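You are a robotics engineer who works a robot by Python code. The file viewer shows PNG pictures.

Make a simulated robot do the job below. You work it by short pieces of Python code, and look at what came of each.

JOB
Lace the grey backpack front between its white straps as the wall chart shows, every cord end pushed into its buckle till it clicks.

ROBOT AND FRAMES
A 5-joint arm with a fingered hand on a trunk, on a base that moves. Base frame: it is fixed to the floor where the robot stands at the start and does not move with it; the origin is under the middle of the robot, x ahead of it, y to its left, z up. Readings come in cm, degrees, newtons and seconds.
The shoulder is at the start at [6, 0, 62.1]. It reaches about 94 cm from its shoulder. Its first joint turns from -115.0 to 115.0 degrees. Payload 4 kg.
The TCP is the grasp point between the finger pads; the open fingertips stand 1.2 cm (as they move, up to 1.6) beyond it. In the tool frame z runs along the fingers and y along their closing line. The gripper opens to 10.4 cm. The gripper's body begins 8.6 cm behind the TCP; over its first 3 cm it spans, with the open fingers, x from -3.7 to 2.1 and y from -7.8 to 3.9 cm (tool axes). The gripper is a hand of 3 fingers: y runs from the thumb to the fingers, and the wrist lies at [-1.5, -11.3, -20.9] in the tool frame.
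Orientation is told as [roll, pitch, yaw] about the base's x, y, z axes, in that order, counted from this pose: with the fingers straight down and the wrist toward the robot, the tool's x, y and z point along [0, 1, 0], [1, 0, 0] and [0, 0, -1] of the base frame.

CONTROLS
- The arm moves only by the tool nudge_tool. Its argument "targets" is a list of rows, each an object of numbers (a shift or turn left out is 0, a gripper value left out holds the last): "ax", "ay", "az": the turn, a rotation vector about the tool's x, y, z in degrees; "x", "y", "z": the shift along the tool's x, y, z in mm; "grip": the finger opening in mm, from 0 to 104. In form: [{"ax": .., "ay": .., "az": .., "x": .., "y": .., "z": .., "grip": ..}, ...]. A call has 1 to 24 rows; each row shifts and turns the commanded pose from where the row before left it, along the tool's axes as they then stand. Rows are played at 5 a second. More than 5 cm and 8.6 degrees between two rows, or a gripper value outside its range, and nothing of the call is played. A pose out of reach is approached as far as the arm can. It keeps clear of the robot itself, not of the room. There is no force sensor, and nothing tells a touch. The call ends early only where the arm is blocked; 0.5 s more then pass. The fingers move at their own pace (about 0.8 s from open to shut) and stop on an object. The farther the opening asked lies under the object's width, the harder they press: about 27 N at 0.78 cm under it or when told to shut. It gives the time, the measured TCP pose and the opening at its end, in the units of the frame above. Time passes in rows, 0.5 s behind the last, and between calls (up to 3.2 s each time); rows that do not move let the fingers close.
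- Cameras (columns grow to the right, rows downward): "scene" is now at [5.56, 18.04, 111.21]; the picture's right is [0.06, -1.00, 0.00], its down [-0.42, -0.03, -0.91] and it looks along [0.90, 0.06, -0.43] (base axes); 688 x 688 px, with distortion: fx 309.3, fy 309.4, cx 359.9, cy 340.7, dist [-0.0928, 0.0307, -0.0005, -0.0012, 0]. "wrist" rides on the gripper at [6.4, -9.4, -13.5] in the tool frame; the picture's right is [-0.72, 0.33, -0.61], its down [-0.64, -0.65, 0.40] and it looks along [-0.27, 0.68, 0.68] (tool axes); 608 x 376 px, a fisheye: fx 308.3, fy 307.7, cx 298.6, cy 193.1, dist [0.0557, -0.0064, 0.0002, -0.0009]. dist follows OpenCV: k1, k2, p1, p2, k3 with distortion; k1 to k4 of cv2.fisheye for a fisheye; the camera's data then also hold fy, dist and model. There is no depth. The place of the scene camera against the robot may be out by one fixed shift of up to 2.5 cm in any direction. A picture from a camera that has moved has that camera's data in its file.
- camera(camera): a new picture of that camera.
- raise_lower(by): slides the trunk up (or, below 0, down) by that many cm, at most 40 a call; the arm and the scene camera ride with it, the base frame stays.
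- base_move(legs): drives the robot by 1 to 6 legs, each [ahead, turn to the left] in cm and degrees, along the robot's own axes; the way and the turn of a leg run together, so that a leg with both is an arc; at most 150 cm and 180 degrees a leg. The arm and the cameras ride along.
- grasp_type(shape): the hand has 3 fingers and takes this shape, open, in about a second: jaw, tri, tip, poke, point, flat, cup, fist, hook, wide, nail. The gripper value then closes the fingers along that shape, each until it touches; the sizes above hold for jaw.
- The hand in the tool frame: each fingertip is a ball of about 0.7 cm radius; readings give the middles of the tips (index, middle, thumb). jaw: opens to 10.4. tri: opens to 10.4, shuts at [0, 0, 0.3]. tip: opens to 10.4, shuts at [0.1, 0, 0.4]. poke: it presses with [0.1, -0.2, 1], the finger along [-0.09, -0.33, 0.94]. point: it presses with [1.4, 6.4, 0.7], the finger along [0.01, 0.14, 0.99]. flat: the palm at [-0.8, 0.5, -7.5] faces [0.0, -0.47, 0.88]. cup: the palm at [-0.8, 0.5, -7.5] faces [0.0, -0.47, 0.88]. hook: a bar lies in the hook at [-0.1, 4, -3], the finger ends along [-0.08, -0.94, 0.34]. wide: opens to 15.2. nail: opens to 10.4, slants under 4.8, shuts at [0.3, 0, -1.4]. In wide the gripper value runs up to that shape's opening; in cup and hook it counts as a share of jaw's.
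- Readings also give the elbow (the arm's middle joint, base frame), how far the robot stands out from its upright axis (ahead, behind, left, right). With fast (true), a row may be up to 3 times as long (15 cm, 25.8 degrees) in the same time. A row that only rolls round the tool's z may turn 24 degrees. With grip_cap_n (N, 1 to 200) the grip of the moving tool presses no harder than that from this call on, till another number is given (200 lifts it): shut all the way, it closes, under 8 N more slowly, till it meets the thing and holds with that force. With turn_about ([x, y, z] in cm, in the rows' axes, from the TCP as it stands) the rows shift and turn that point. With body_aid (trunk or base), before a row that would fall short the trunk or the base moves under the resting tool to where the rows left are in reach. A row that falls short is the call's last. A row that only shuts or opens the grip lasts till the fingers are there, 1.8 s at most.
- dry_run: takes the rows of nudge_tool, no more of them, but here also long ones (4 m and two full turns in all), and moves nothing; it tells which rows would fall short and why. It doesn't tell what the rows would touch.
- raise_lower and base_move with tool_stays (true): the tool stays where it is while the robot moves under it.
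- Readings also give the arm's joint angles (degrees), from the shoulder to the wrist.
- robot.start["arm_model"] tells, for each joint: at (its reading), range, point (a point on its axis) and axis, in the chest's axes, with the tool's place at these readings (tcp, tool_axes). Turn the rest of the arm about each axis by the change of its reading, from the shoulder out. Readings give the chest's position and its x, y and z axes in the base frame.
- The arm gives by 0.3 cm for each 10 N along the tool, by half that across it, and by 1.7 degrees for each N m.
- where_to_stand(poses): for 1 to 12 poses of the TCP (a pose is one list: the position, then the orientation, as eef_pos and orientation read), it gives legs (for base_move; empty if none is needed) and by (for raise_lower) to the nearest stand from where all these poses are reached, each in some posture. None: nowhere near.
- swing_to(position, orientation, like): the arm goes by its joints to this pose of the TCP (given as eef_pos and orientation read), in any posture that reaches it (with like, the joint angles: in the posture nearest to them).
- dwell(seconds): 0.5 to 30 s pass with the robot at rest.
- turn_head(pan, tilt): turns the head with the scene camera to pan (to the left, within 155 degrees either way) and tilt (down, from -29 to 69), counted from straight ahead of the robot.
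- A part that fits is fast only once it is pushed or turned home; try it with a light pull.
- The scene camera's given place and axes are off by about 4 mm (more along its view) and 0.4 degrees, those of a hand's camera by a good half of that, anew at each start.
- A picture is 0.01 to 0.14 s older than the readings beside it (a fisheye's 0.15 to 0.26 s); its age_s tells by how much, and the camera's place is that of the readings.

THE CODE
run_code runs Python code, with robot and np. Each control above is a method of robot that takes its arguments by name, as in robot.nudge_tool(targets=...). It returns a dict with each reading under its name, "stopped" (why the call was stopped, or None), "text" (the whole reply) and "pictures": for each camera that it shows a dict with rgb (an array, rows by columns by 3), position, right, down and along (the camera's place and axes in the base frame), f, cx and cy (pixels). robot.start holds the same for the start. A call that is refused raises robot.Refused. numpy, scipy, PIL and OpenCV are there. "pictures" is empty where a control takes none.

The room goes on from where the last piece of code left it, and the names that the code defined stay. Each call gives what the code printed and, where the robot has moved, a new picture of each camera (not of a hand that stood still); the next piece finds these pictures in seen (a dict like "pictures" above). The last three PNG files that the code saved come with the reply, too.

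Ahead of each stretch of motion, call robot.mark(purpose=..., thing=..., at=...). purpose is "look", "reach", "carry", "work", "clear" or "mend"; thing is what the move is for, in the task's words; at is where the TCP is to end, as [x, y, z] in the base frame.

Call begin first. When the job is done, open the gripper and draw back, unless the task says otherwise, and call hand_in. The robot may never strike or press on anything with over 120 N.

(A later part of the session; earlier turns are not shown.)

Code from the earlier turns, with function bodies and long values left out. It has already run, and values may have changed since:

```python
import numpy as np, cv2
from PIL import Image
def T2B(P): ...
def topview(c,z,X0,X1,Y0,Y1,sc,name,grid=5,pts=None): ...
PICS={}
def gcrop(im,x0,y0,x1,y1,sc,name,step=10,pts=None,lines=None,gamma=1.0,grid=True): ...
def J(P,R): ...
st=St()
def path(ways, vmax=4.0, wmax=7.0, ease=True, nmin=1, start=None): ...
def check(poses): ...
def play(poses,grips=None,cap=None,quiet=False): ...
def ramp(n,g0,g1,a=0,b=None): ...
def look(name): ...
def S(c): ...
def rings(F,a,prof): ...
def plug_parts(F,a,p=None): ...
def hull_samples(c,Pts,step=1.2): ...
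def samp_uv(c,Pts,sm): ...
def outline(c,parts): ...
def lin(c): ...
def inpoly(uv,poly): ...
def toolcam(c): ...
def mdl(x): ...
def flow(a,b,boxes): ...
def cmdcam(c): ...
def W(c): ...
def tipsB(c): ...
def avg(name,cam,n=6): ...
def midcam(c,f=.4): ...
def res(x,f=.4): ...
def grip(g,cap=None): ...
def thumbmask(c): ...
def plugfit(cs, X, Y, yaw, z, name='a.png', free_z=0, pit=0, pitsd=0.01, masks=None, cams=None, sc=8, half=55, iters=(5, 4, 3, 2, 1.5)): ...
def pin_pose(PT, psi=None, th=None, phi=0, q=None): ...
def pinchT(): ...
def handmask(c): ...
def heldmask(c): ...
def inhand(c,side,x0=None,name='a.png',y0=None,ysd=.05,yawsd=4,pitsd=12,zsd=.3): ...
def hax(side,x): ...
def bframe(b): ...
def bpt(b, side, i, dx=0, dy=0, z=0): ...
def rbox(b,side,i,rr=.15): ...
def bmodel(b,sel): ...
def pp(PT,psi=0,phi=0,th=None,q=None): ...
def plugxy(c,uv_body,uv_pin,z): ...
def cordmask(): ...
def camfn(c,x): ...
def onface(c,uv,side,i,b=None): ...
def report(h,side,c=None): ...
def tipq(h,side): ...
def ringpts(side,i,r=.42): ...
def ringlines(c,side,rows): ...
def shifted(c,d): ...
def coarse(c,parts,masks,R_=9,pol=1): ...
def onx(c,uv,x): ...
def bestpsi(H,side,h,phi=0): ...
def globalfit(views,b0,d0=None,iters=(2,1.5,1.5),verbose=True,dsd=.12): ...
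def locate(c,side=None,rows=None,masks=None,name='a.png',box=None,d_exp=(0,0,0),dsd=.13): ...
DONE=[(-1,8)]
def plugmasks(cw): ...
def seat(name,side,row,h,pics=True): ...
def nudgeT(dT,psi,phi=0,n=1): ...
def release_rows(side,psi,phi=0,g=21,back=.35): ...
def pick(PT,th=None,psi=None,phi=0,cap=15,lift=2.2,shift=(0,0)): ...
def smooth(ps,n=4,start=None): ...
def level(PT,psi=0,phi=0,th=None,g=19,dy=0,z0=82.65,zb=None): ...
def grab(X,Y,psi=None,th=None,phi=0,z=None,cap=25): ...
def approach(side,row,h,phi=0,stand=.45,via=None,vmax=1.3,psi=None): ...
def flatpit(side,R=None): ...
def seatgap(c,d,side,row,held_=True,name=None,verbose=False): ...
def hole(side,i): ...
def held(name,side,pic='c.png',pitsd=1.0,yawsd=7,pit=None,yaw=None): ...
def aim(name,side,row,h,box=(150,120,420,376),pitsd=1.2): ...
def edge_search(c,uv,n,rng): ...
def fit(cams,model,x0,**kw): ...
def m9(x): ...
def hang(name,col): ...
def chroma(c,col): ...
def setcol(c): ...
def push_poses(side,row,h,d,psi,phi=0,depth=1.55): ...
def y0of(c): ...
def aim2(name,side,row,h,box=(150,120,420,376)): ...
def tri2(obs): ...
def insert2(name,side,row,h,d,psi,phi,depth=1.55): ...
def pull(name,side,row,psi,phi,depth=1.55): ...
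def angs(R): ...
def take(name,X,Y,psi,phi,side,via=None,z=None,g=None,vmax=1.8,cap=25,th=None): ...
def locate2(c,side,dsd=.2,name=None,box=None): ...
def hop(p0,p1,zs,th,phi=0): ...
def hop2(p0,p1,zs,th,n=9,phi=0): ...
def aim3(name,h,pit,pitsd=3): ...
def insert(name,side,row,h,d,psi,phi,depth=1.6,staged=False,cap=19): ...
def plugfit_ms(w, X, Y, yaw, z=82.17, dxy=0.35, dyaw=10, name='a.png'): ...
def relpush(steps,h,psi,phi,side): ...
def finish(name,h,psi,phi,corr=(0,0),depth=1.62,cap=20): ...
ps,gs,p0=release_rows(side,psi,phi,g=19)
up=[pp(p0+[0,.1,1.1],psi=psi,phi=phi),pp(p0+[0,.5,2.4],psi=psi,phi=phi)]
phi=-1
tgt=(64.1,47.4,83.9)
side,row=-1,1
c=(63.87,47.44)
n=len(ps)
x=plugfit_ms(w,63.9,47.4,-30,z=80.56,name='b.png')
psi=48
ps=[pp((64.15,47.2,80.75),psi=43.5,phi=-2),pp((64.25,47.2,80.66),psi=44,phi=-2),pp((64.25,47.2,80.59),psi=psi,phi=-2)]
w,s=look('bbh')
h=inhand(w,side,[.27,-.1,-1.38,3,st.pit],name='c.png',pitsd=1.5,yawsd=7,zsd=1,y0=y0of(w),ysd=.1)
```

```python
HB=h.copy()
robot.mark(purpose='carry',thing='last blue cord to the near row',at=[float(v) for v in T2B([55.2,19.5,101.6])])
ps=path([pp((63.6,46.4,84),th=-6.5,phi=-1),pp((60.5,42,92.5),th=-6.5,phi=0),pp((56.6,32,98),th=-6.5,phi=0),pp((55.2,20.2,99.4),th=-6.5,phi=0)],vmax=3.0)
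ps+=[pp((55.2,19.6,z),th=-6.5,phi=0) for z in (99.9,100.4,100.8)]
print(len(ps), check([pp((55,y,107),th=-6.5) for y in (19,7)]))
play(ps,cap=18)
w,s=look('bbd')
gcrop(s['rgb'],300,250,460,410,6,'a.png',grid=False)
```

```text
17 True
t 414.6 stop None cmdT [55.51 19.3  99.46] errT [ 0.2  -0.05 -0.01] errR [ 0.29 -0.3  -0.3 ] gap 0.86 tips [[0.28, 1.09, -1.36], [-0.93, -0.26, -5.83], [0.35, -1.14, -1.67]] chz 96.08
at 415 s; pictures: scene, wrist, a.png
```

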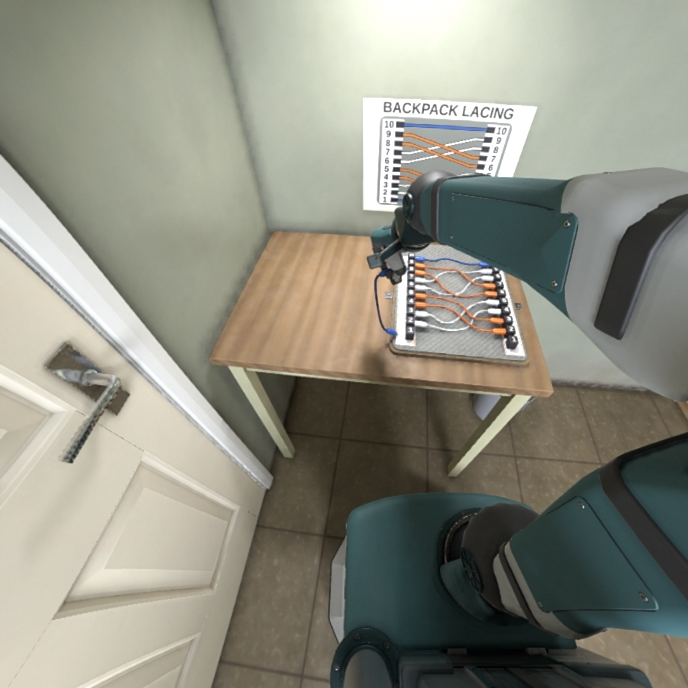

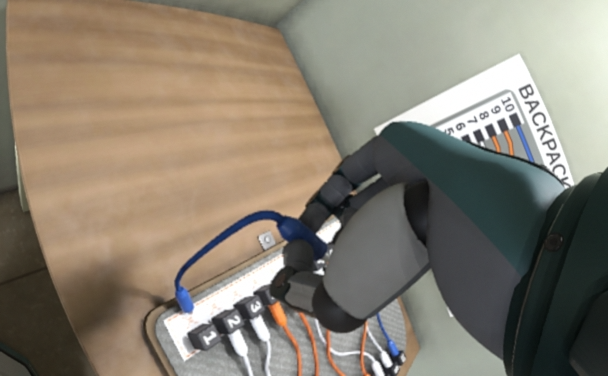

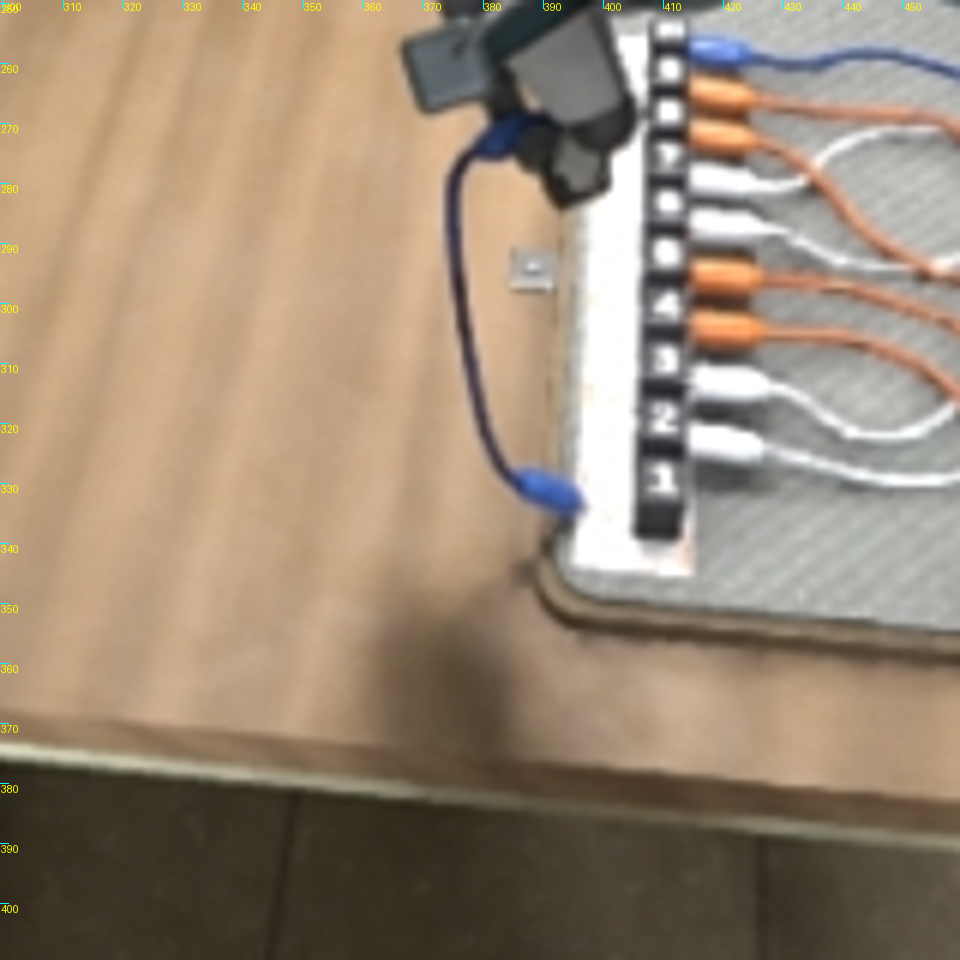

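```python
ims=[];WS=[]
for i in range(4):
    w,s=look('bbd%d'%i); WS.append((w,s)); print(w.get('age_s'),s.get('age_s'))
    ims.append(np.hstack([np.array(gcrop(s['rgb'],350,255,430,355,4,None,grid=False)),np.array(gcrop(w['rgb'],140,200,300,360,2.5,None,grid=False))]))
Image.fromarray(np.vstack([np.hstack(ims[:2]),np.hstack(ims[2:])])).save('a.png')
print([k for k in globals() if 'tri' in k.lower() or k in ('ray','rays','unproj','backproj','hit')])
```

```text
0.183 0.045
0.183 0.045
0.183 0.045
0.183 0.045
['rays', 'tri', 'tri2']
at 417 s; pictures: a.png
```

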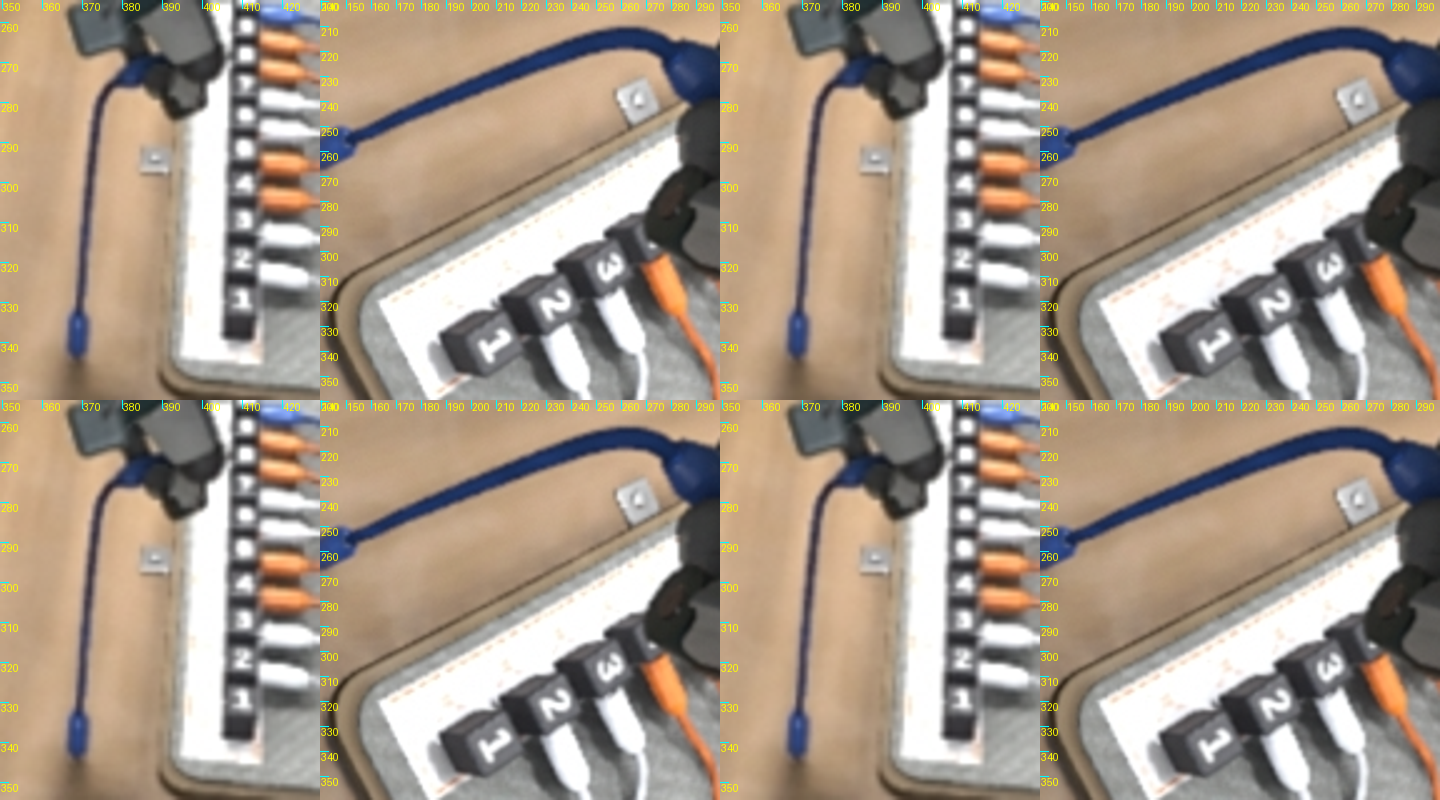

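```python
w,s=look('bbe')
A=np.array(gcrop(s['rgb'],350,315,390,360,14,None,grid=True,step=5,gamma=.7)); B=np.array(gcrop(w['rgb'],105,235,165,280,14,None,grid=True,step=5,gamma=.7))
Image.fromarray(np.hstack([A,B])).save('a.png'); print(robot.camera(camera='scene')['text'][:200])
```

```text
taken
at 417 s; pictures: a.png
```

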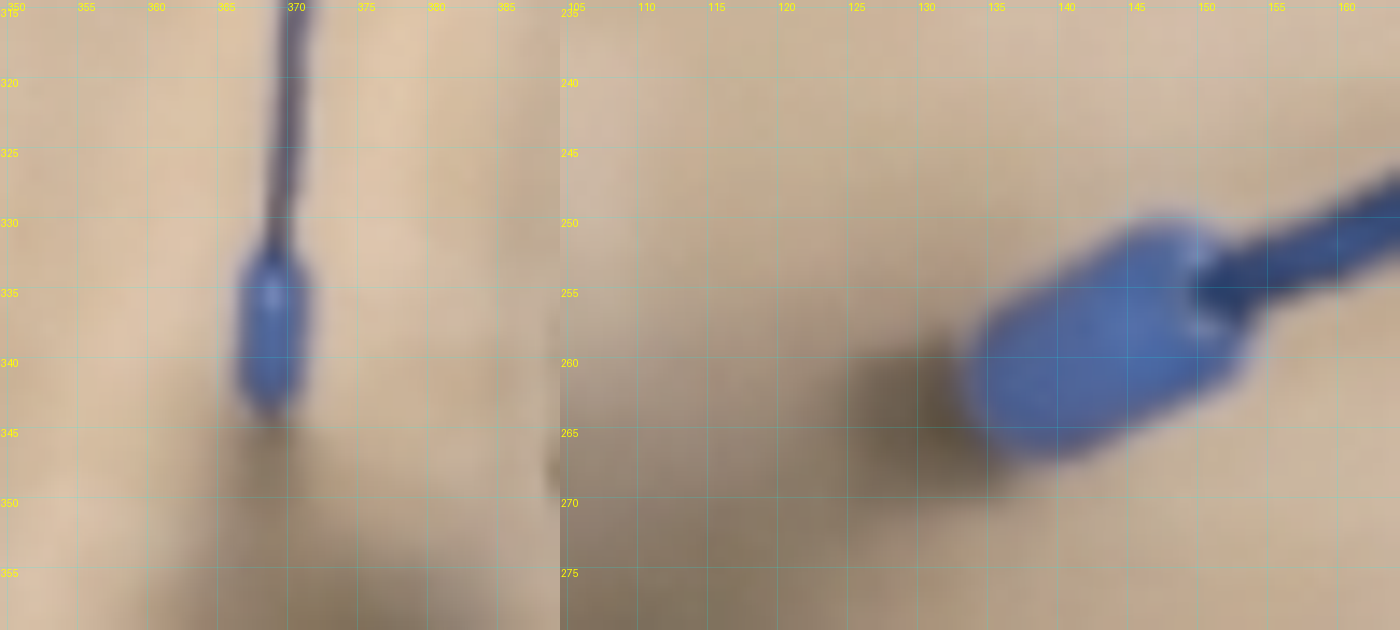

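```python
print(tri2([(S(s),np.array([368.9,338.2])),(W(w),np.array([143.5,258.7]))]))
print(tri2([(S(s),np.array([369.2,333.0])),(W(w),np.array([150.8,255.3]))]))
print(tri2([(S(s),np.array([368.7,342.7])),(W(w),np.array([138.3,261.5]))]))
h=inhand(w,side,HB,name='c.png',pitsd=10,yawsd=7,zsd=1,y0=y0of(w),ysd=.1); print(h); report(h,side); print(pinchT())
topview(S(s),81.5,46,66,-14,26,24,'b.png',grid=2)
```

```text
(array([53.37, 22.51, 82.45]), [array([-0.2, -0. ]), array([0.2, 0.4])])
(array([53.59, 22.5 , 84.1 ]), [array([-0.2, -0. ]), array([0.2, 0.4])])
(array([53.31, 22.52, 80.81]), [array([-0.2, -0. ]), array([0.1, 0.3])])
fit [ 0.22  0.09 -1.33 10.19 13.58] sd [0.05 0.09 0.11 1.48 1.55] n 84 rms 0.37
[ 0.22  0.09 -1.33 10.19 13.58]
centre [ 55.41  19.67 100.76] yaw -50.1 pitch -7.2 tip [ 56.94  17.84 100.46]
[ 55.2  19.6 100.8]
at 417 s; pictures: c.png, b.png
```

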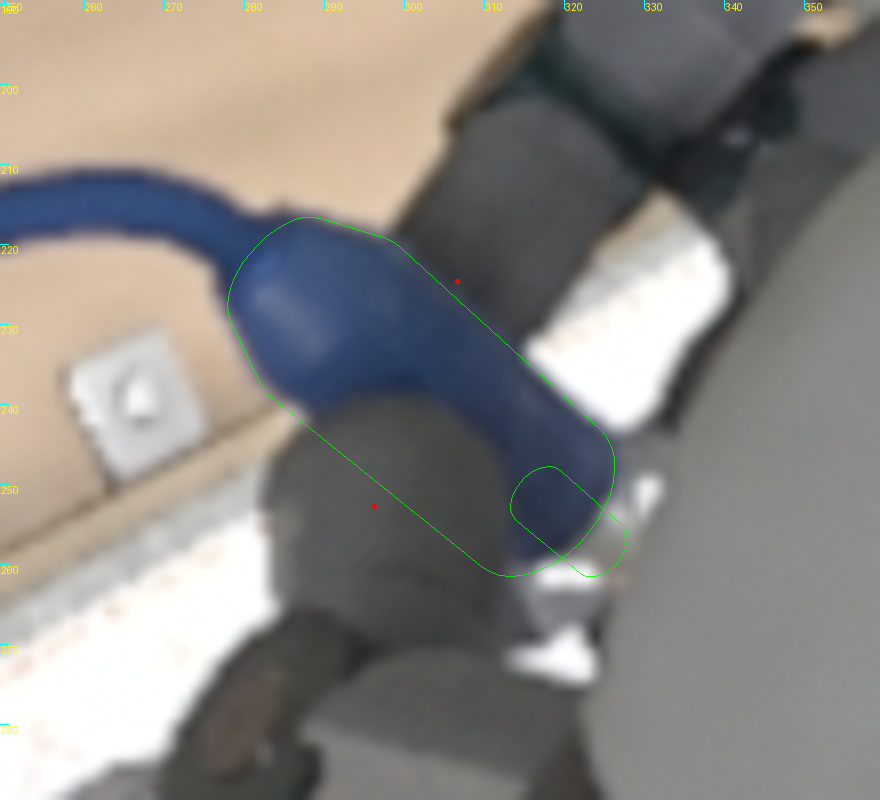

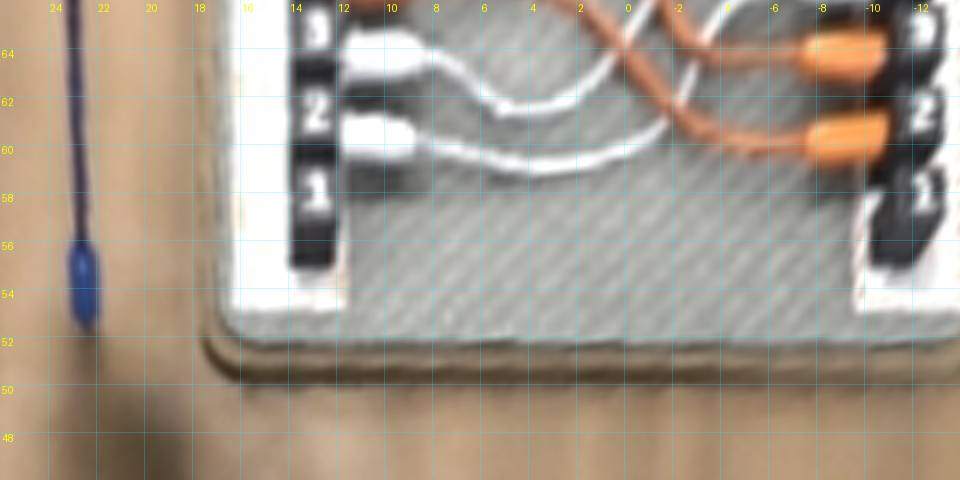

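```python
robot.mark(purpose='carry',thing='last blue cord along the near row',at=[float(v) for v in T2B([55.5,-6.1,84.0])])
p0=pinchT()
ps=hop(p0,(56.5,7.7),[102.2,103.9,105.3,106,106.2,106.2,106.1,105.6],-6.5)
lay=[(56.5,7.3,104.3),(56.45,6.6,102.9),(56.2,5.5,101.6),(55.6,4.0,100.3),(54.9,2.3,98.7),(54.3,.6,96.7),(54.0,-1.1,94.3),(54.2,-2.7,91.7),(54.9,-4.0,89.1),(55.5,-5.0,86.9),(55.7,-5.7,85.1),(55.5,-6.1,84.0)]
ps+=[pp(v,th=-6.5,phi=-4*min(1,max(0,(i-3)/7))) for i,v in enumerate(lay)]
print(len(ps)); play(ps,cap=18)
w,s=look('bbl2'); topview(S(s),82,46,66,-14,26,24,'b.png',grid=2); Image.fromarray(w['rgb']).resize((1216,752),Image.LANCZOS).save('a.png')
```

```text
20
t 421.6 stop None cmdT [55.69 -6.53 82.67] errT [ 0.26 -0.14 -0.23] errR [-0.01 -0.1   0.09] gap 0.83 tips [[0.36, 0.95, -1.39], [-0.93, -0.26, -5.83], [0.35, -1.14, -1.67]] chz 96.08
at 422 s; pictures: scene, wrist, b.png, a.png
```

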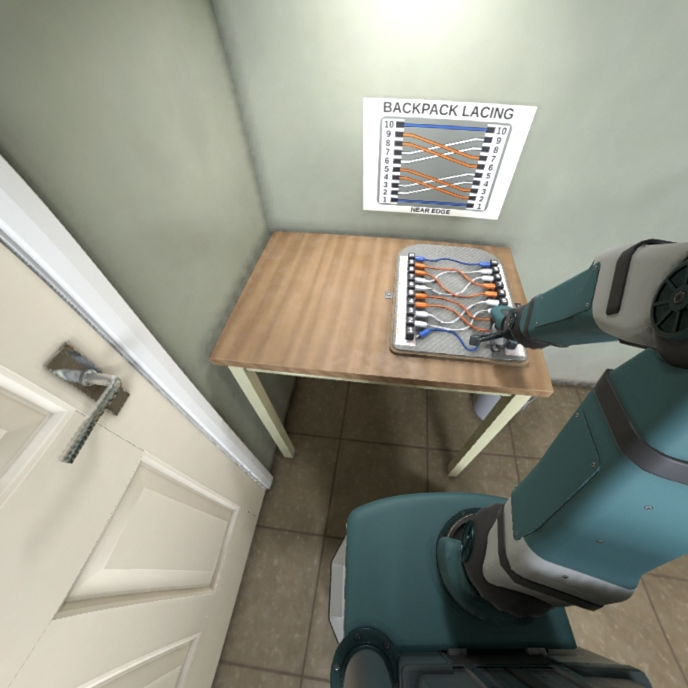

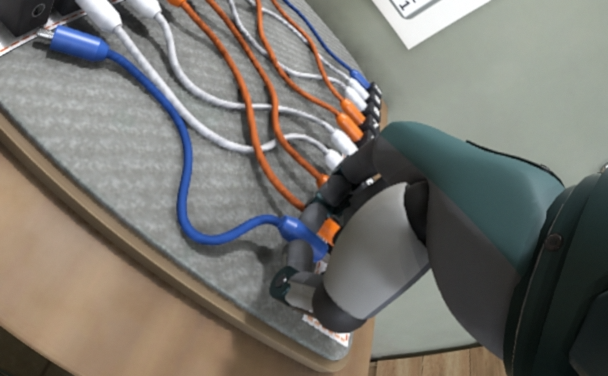

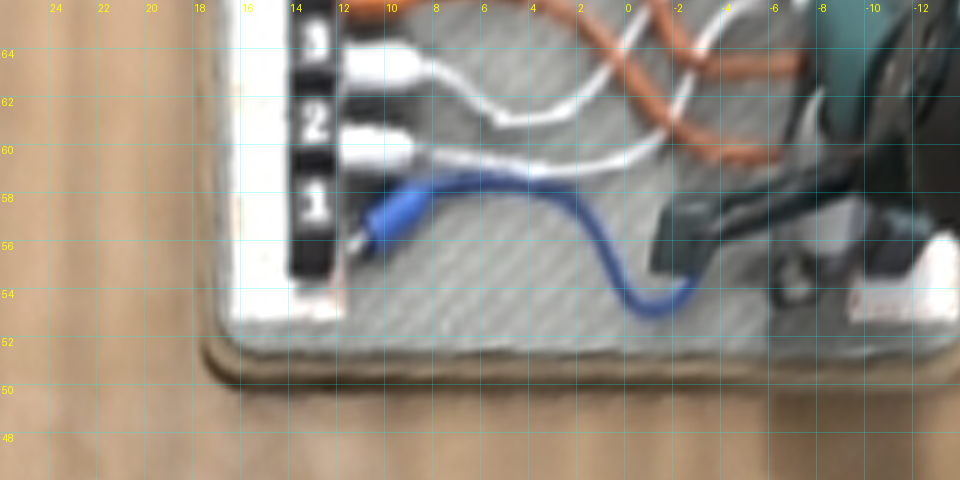

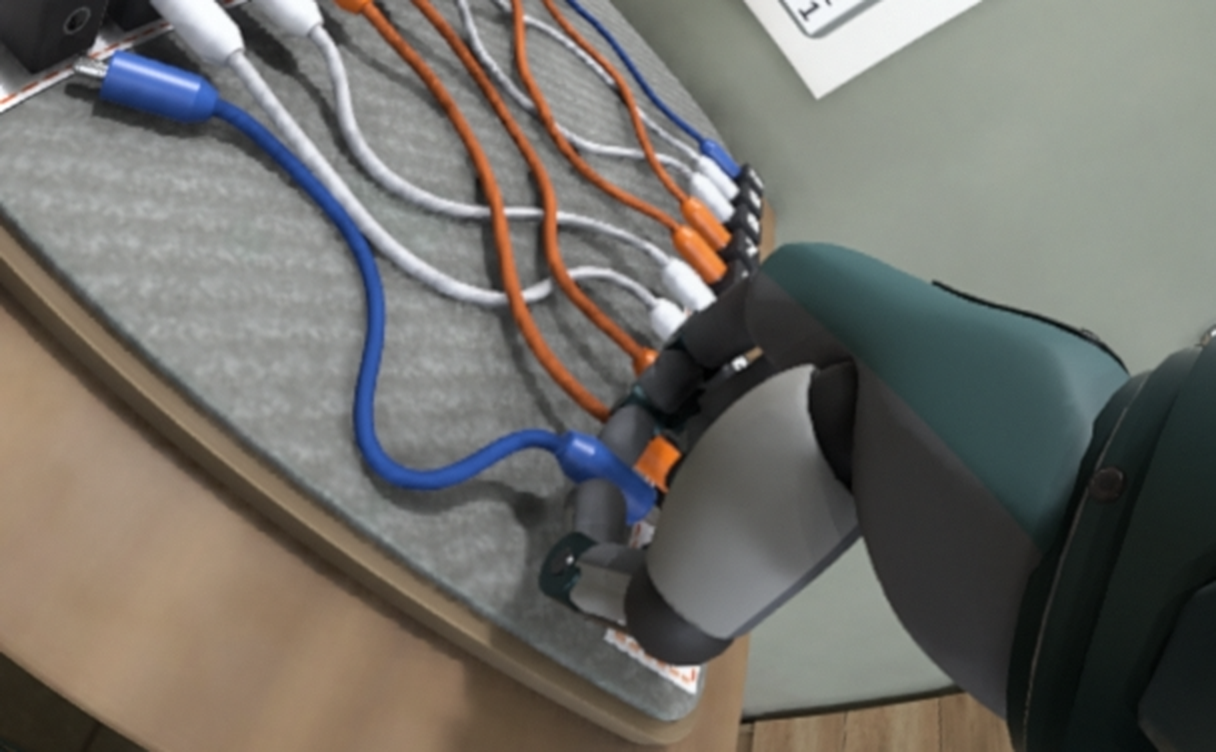

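```python
x=plugfit_ms(w,56.7,9.4,128,name='b.png'); print(x)
for X in (50,51,52,53): print(X,J(*pp((X,-7.9,92.6),th=-6.5,phi=-2)))
tg=(51.8,-7.7,92.5)
robot.mark(purpose='mend',thing='free plug of the blue cord, lying against the white cord',at=[float(v) for v in T2B(tg)])
ps=path([pp((53.6,-6.4,87.8),th=-6.5,phi=-3),pp(tg,th=-6.5,phi=-2)],vmax=1.8)
print(len(ps),check(ps))
if check(ps):
    play(ps,cap=18)
    w,s=look('bbm'); topview(S(s),82,46,66,-14,26,24,'c.png',grid=2); Image.fromarray(w['rgb']).resize((1216,752),Image.LANCZOS).save('a.png')
```

```text
fit [ 56.8    9.68 126.67  82.17  -0.  ] sd [0.01 0.01 0.53 0.   0.01] n 122 rms 0.33
[ 56.8    9.68 126.67  82.17  -0.  ]
50 [ 22.3  -12.05 138.76  13.84 -10.26   0.  ]
51 [ 21.92 -10.33 137.2   13.67 -10.26   0.  ]
52 [ 21.55  -8.63 135.61  13.57 -10.26   0.  ]
53 [ 21.2   -6.97 134.    13.52 -10.26  -0.  ]
7 True
t 423.5 stop None cmdT [51.92 -8.13 91.16] errT [ 0.18 -0.03 -0.11] errR [-0.02 -0.2  -0.04] gap 0.83 tips [[0.36, 0.95, -1.39], [-0.93, -0.26, -5.83], [0.35, -1.14, -1.67]] chz 96.07
at 423 s; pictures: scene, wrist, b.png, c.png, a.png
```

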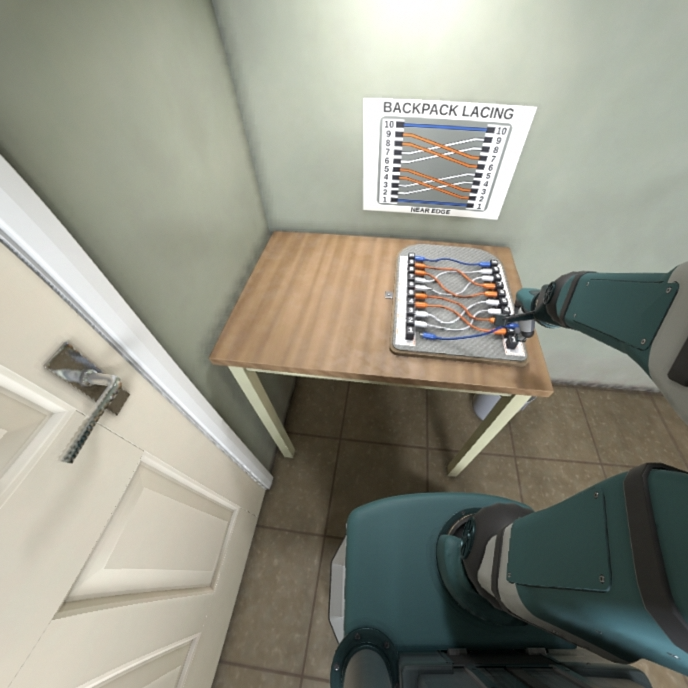

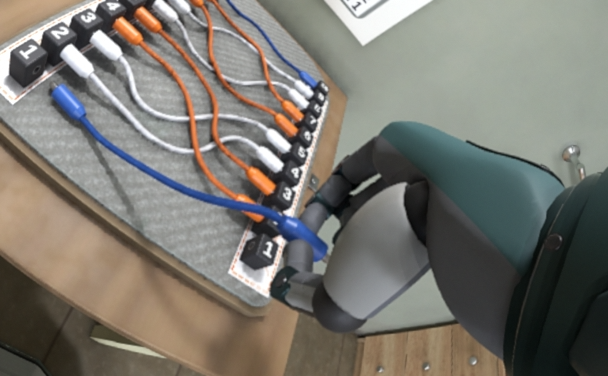

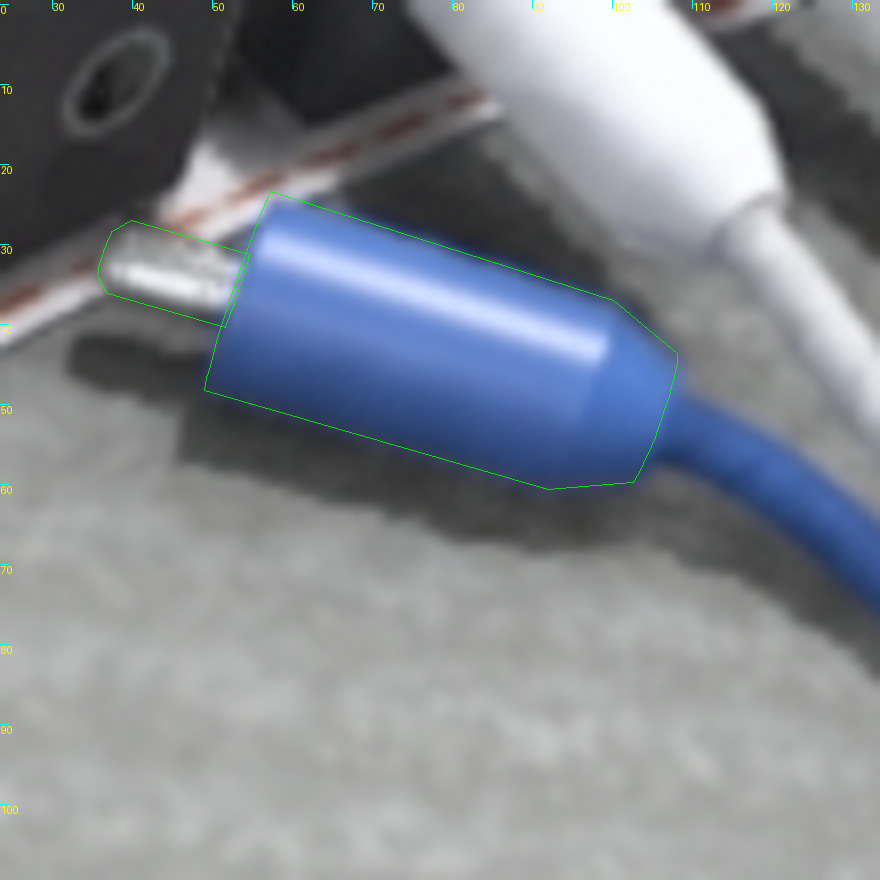

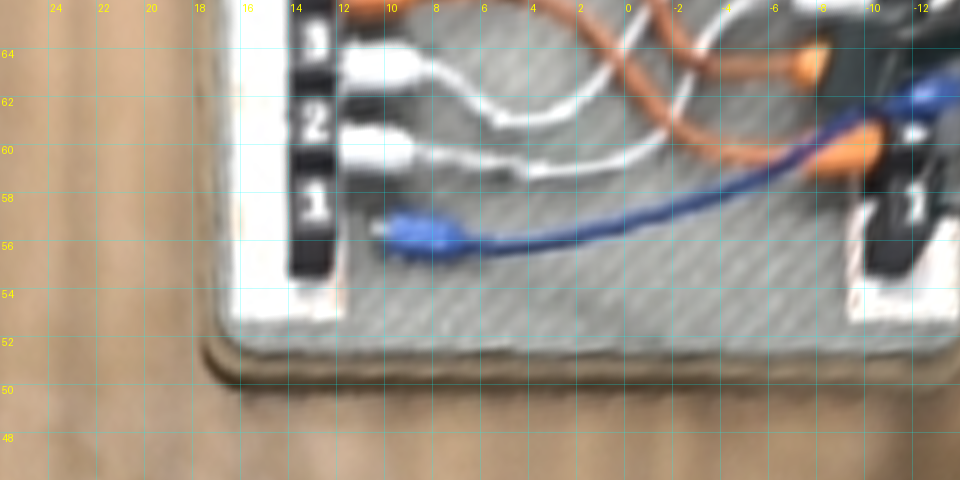

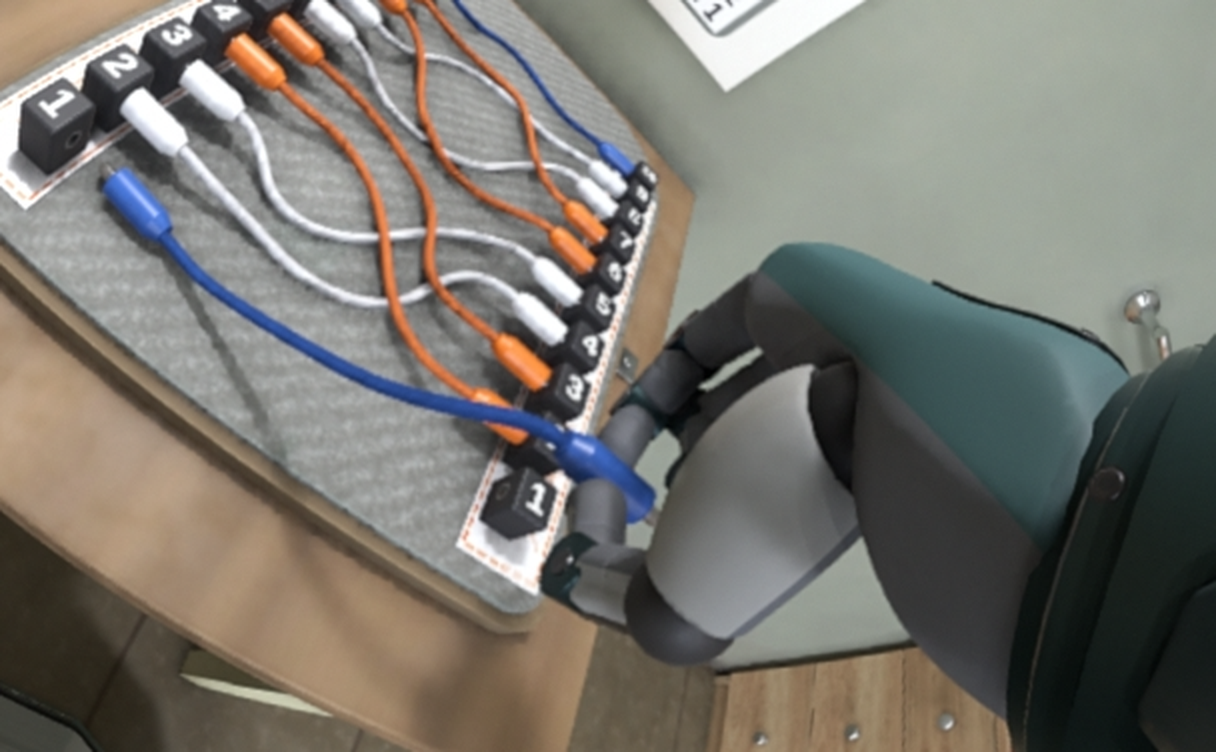

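```python
x=plugfit([w],56.1,8.3,82,82.25,name='b.png',free_z=.15,pit=-5,pitsd=8); print(x)
tg=(47.6,-8.2,92.0)
robot.mark(purpose='mend',thing='free plug of the blue cord, lying close to the white cord',at=[float(v) for v in T2B(tg)])
ps=path([pp((49.3,-7.4,92.2),th=-6.5,phi=-2),pp(tg,th=-6.5,phi=-2)],vmax=1.6)
print(len(ps),check(ps))
if check(ps):
    play(ps,cap=18)
    w,s=look('bbn'); topview(S(s),82,46,66,-14,26,24,'c.png',grid=2); Image.fromarray(w['rgb']).resize((1216,752),Image.LANCZOS).save('a.png')
    x=plugfit([w],55.4,6.6,66,82.25,name='b.png',free_z=.15,pit=-5,pitsd=8); print(x)
```

```text
fit [56.07  8.71 80.69 82.23 -4.49] sd [0.08 0.05 1.88 0.13 3.08] n 83 rms 0.14
[56.07  8.71 80.69 82.23 -4.49]
4 True
t 424.7 stop None cmdT [47.7  -8.64 90.66] errT [ 0.18  0.07 -0.01] errR [-0.02 -0.1   0.17] gap 0.8 tips [[0.46, 0.99, -1.49], [-0.93, -0.26, -5.83], [0.41, -1.24, -1.51]] chz 96.08
fit [55.04  6.96 66.27 82.18 -3.07] sd [0.11 0.07 3.17 0.14 4.07] n 78 rms 0.35
[55.04  6.96 66.27 82.18 -3.07]
at 425 s; pictures: scene, wrist, c.png, a.png, b.png
```

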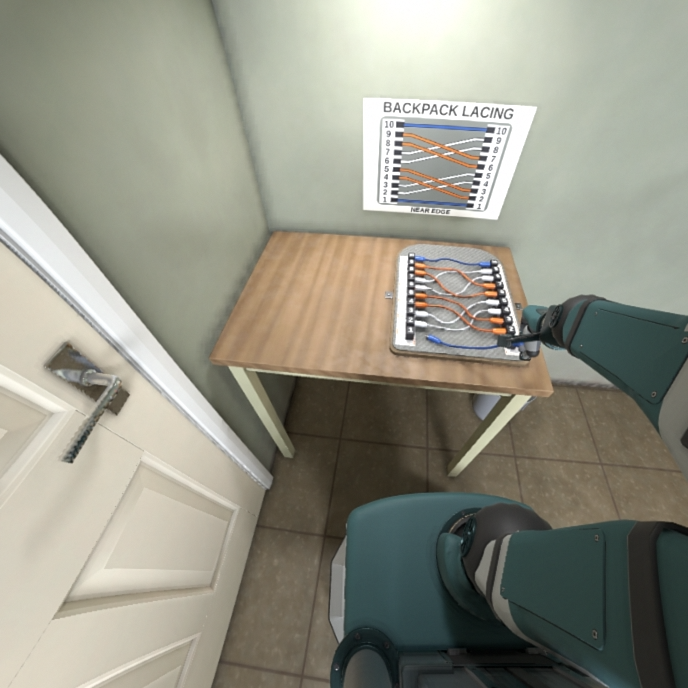

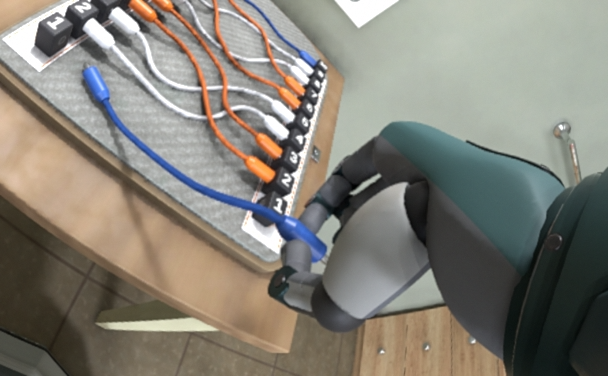

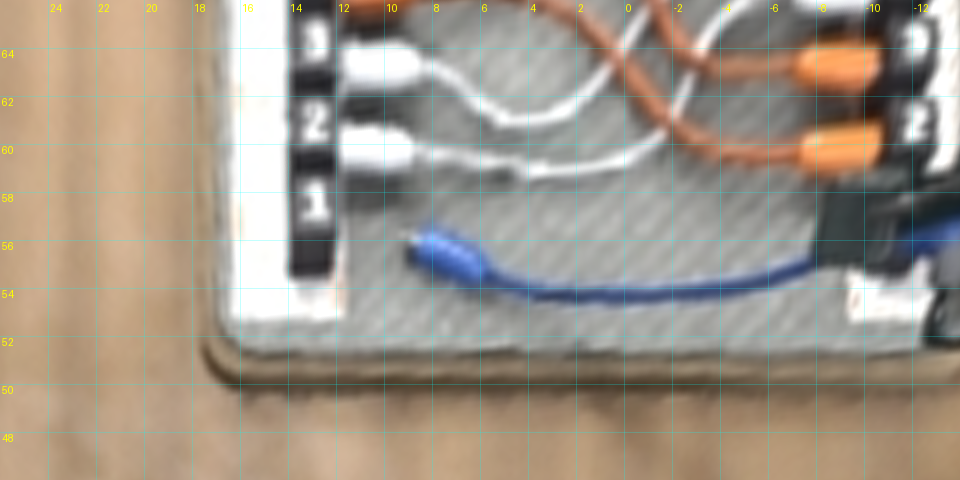

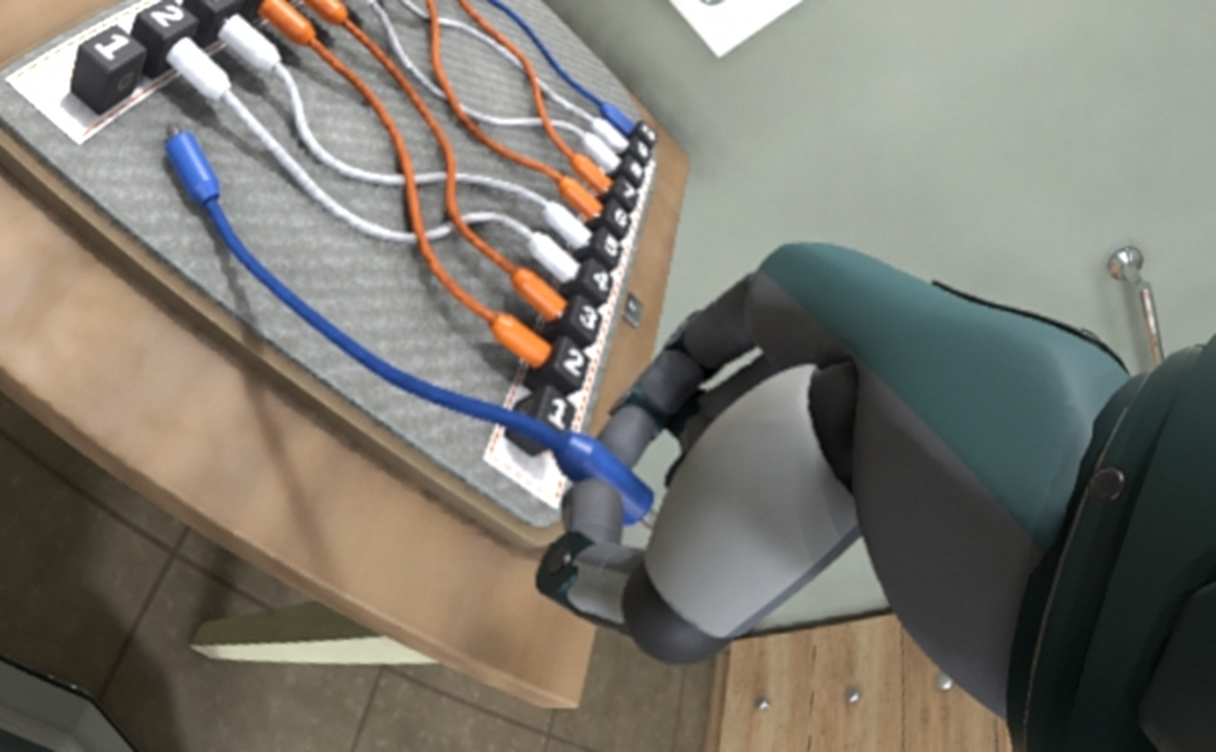

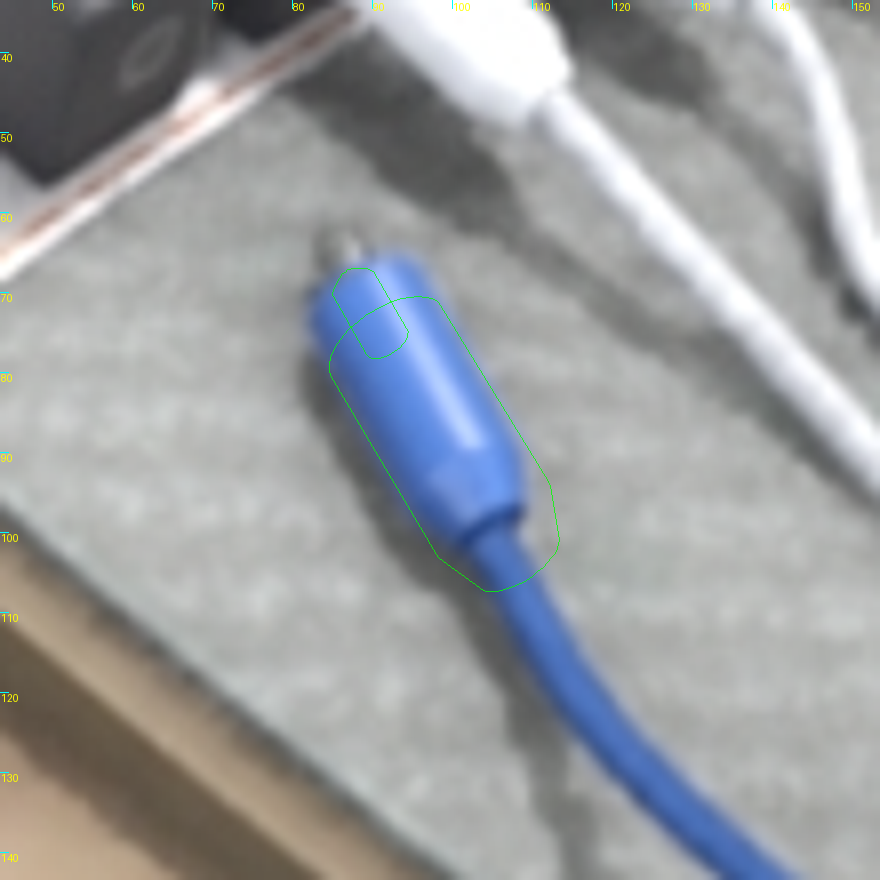

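```python
h=inhand(w,side,HB,name='c.png',pitsd=4,yawsd=7,zsd=1,y0=y0of(w),ysd=.1); print(h)
phi=-4; H=hole(side,row); psi,e=bestpsi(H,side,h,phi); print(psi,e); q=tipq(h,side)
robot.mark(purpose='carry',thing='blue cord end to buckle R1',at=[float(v) for v in T2B(H+[0,2.9,0])])
ps=path([pp((52.6,-7.2,89.2),th=-6.5,phi=-3),pp(H+[-.3,1.6,2.2],psi=psi,phi=phi,q=q),pp(H+[-.05,1.3,.35],psi=psi,phi=phi,q=q)],vmax=2.2)
ps+=[pp(H+[0,.95,.2],psi=psi,phi=phi,q=q),pp(H+[0,.6,.18],psi=psi,phi=phi,q=q)]
print(len(ps)); play(ps,cap=19)
h,d,h2=aim3('r1b',h,h[4]); print(h,h2,d)
w=PICS['wr1b']; Image.fromarray(w['rgb']).resize((1216,752),Image.LANCZOS).save('a.png')
```

```text
fit [ 0.31  0.04 -1.37  6.65 11.52] sd [0.05 0.09 0.1  1.38 1.53] n 88 rms 0.37
[ 0.31  0.04 -1.37  6.65 11.52]
-3.874661259714162 4.265669849495498
9
t 426.8 stop None cmdT [55.6  -7.51 82.09] errT [ 0.05  0.02 -0.05] errR [ 0.14 -0.21 -0.11] gap 0.76 tips [[0.46, 0.99, -1.49], [-0.93, -0.26, -5.83], [0.24, -1.29, -1.44]] chz 96.08
fit [ 0.37 -0.08 -1.5   5.42  9.47] sd [0.03 0.05 0.06 1.16 1.27] n 92 rms 0.36
fit [ 0.21  0.19 -1.17  0.68  3.78] sd [0.07 0.12 0.14 2.65 3.25] n 92 rms 0.31
offset [ 0.19  0.16 -0.1 ] sd [0.12 0.09 0.08] n 57 rms 0.38
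tip-hole [0.04 0.85 0.2 ] yaw err 1.6 pitch -1.9 [-4.1  1.9]
tip-hole [0.11 0.64 0.14] yaw err -3.4 pitch 3.5 [-3.7  5.4]
[ 0.37 -0.08 -1.5   5.42  9.47] [ 0.21  0.19 -1.17  0.68  3.78] [ 0.21  0.17 -0.18]
at 427 s; pictures: scene, wrist, c.png, b.png, a.png
```

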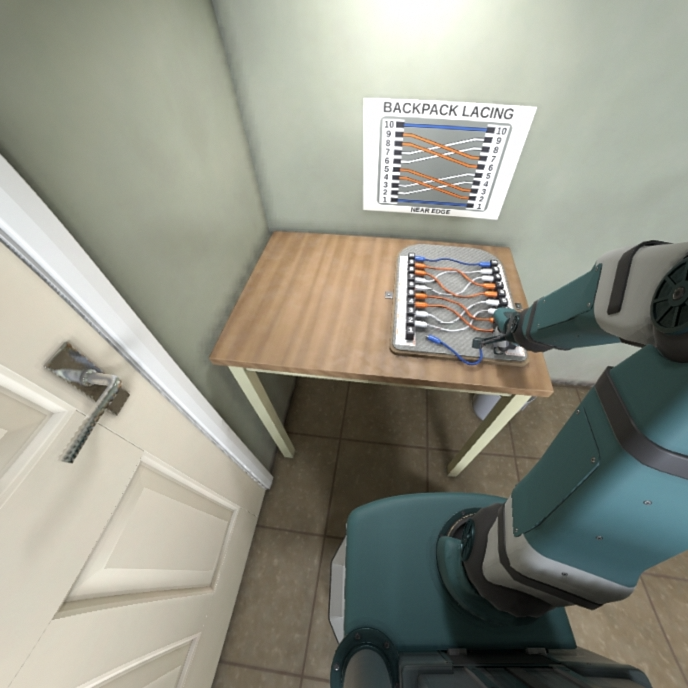

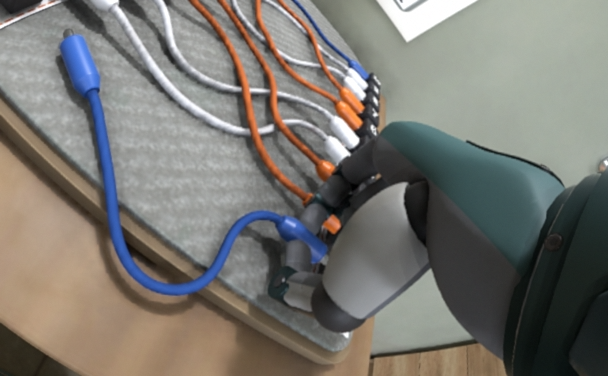

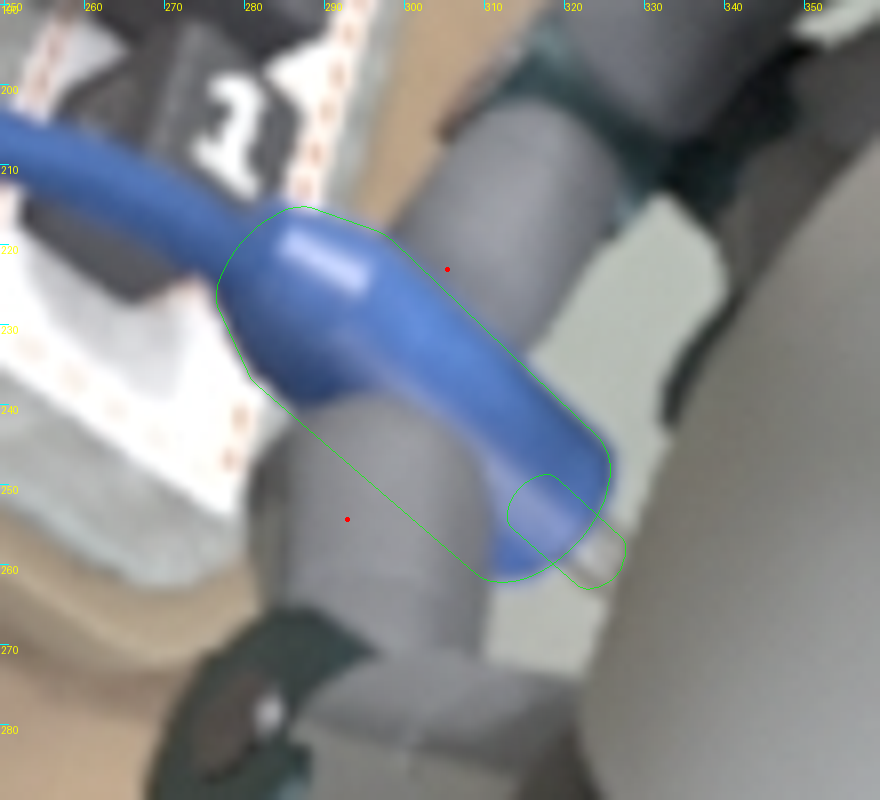

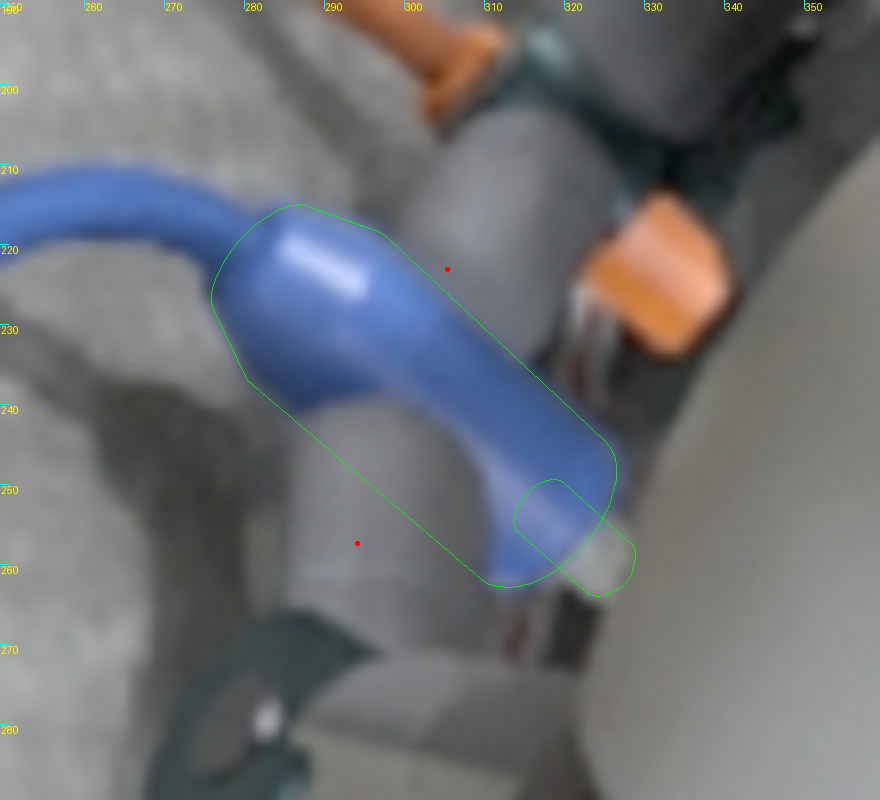

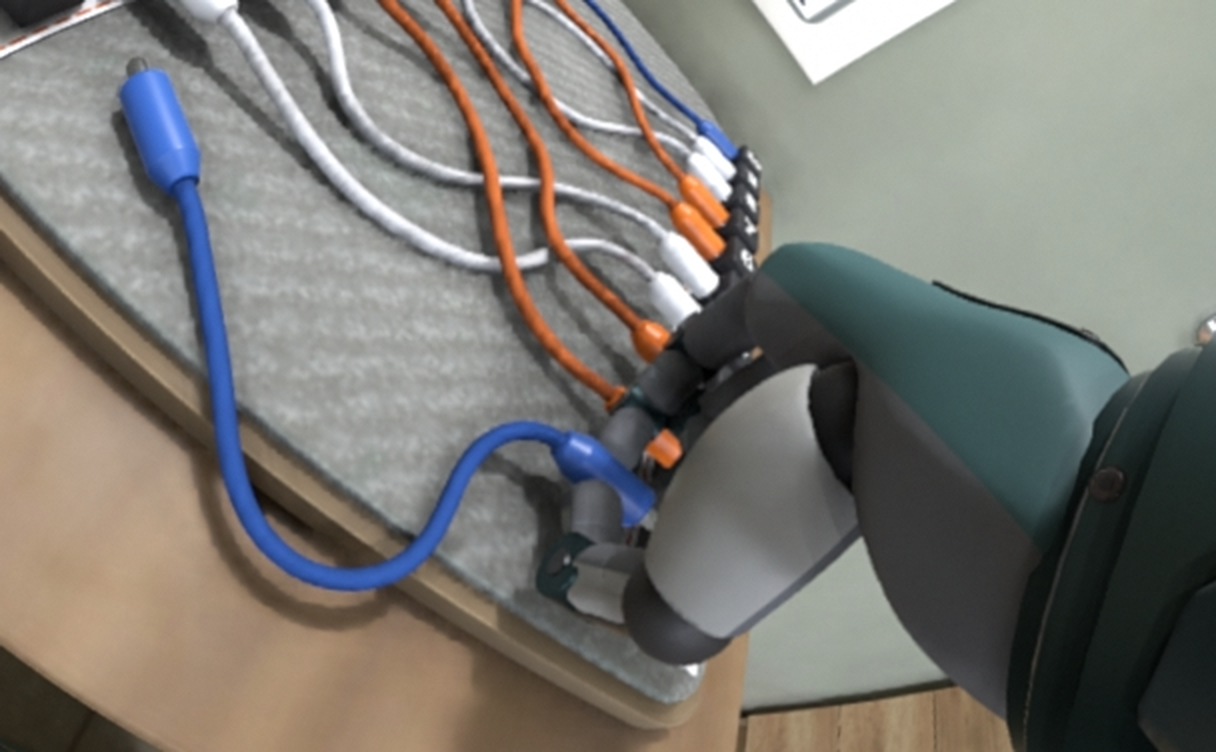

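```python
d_=locate2(w,side,name='a.png')
```

```text
offset [ 0.19  0.16 -0.1 ] sd [0.12 0.09 0.08] n 57 rms 0.38
at 427 s; pictures: a.png
```

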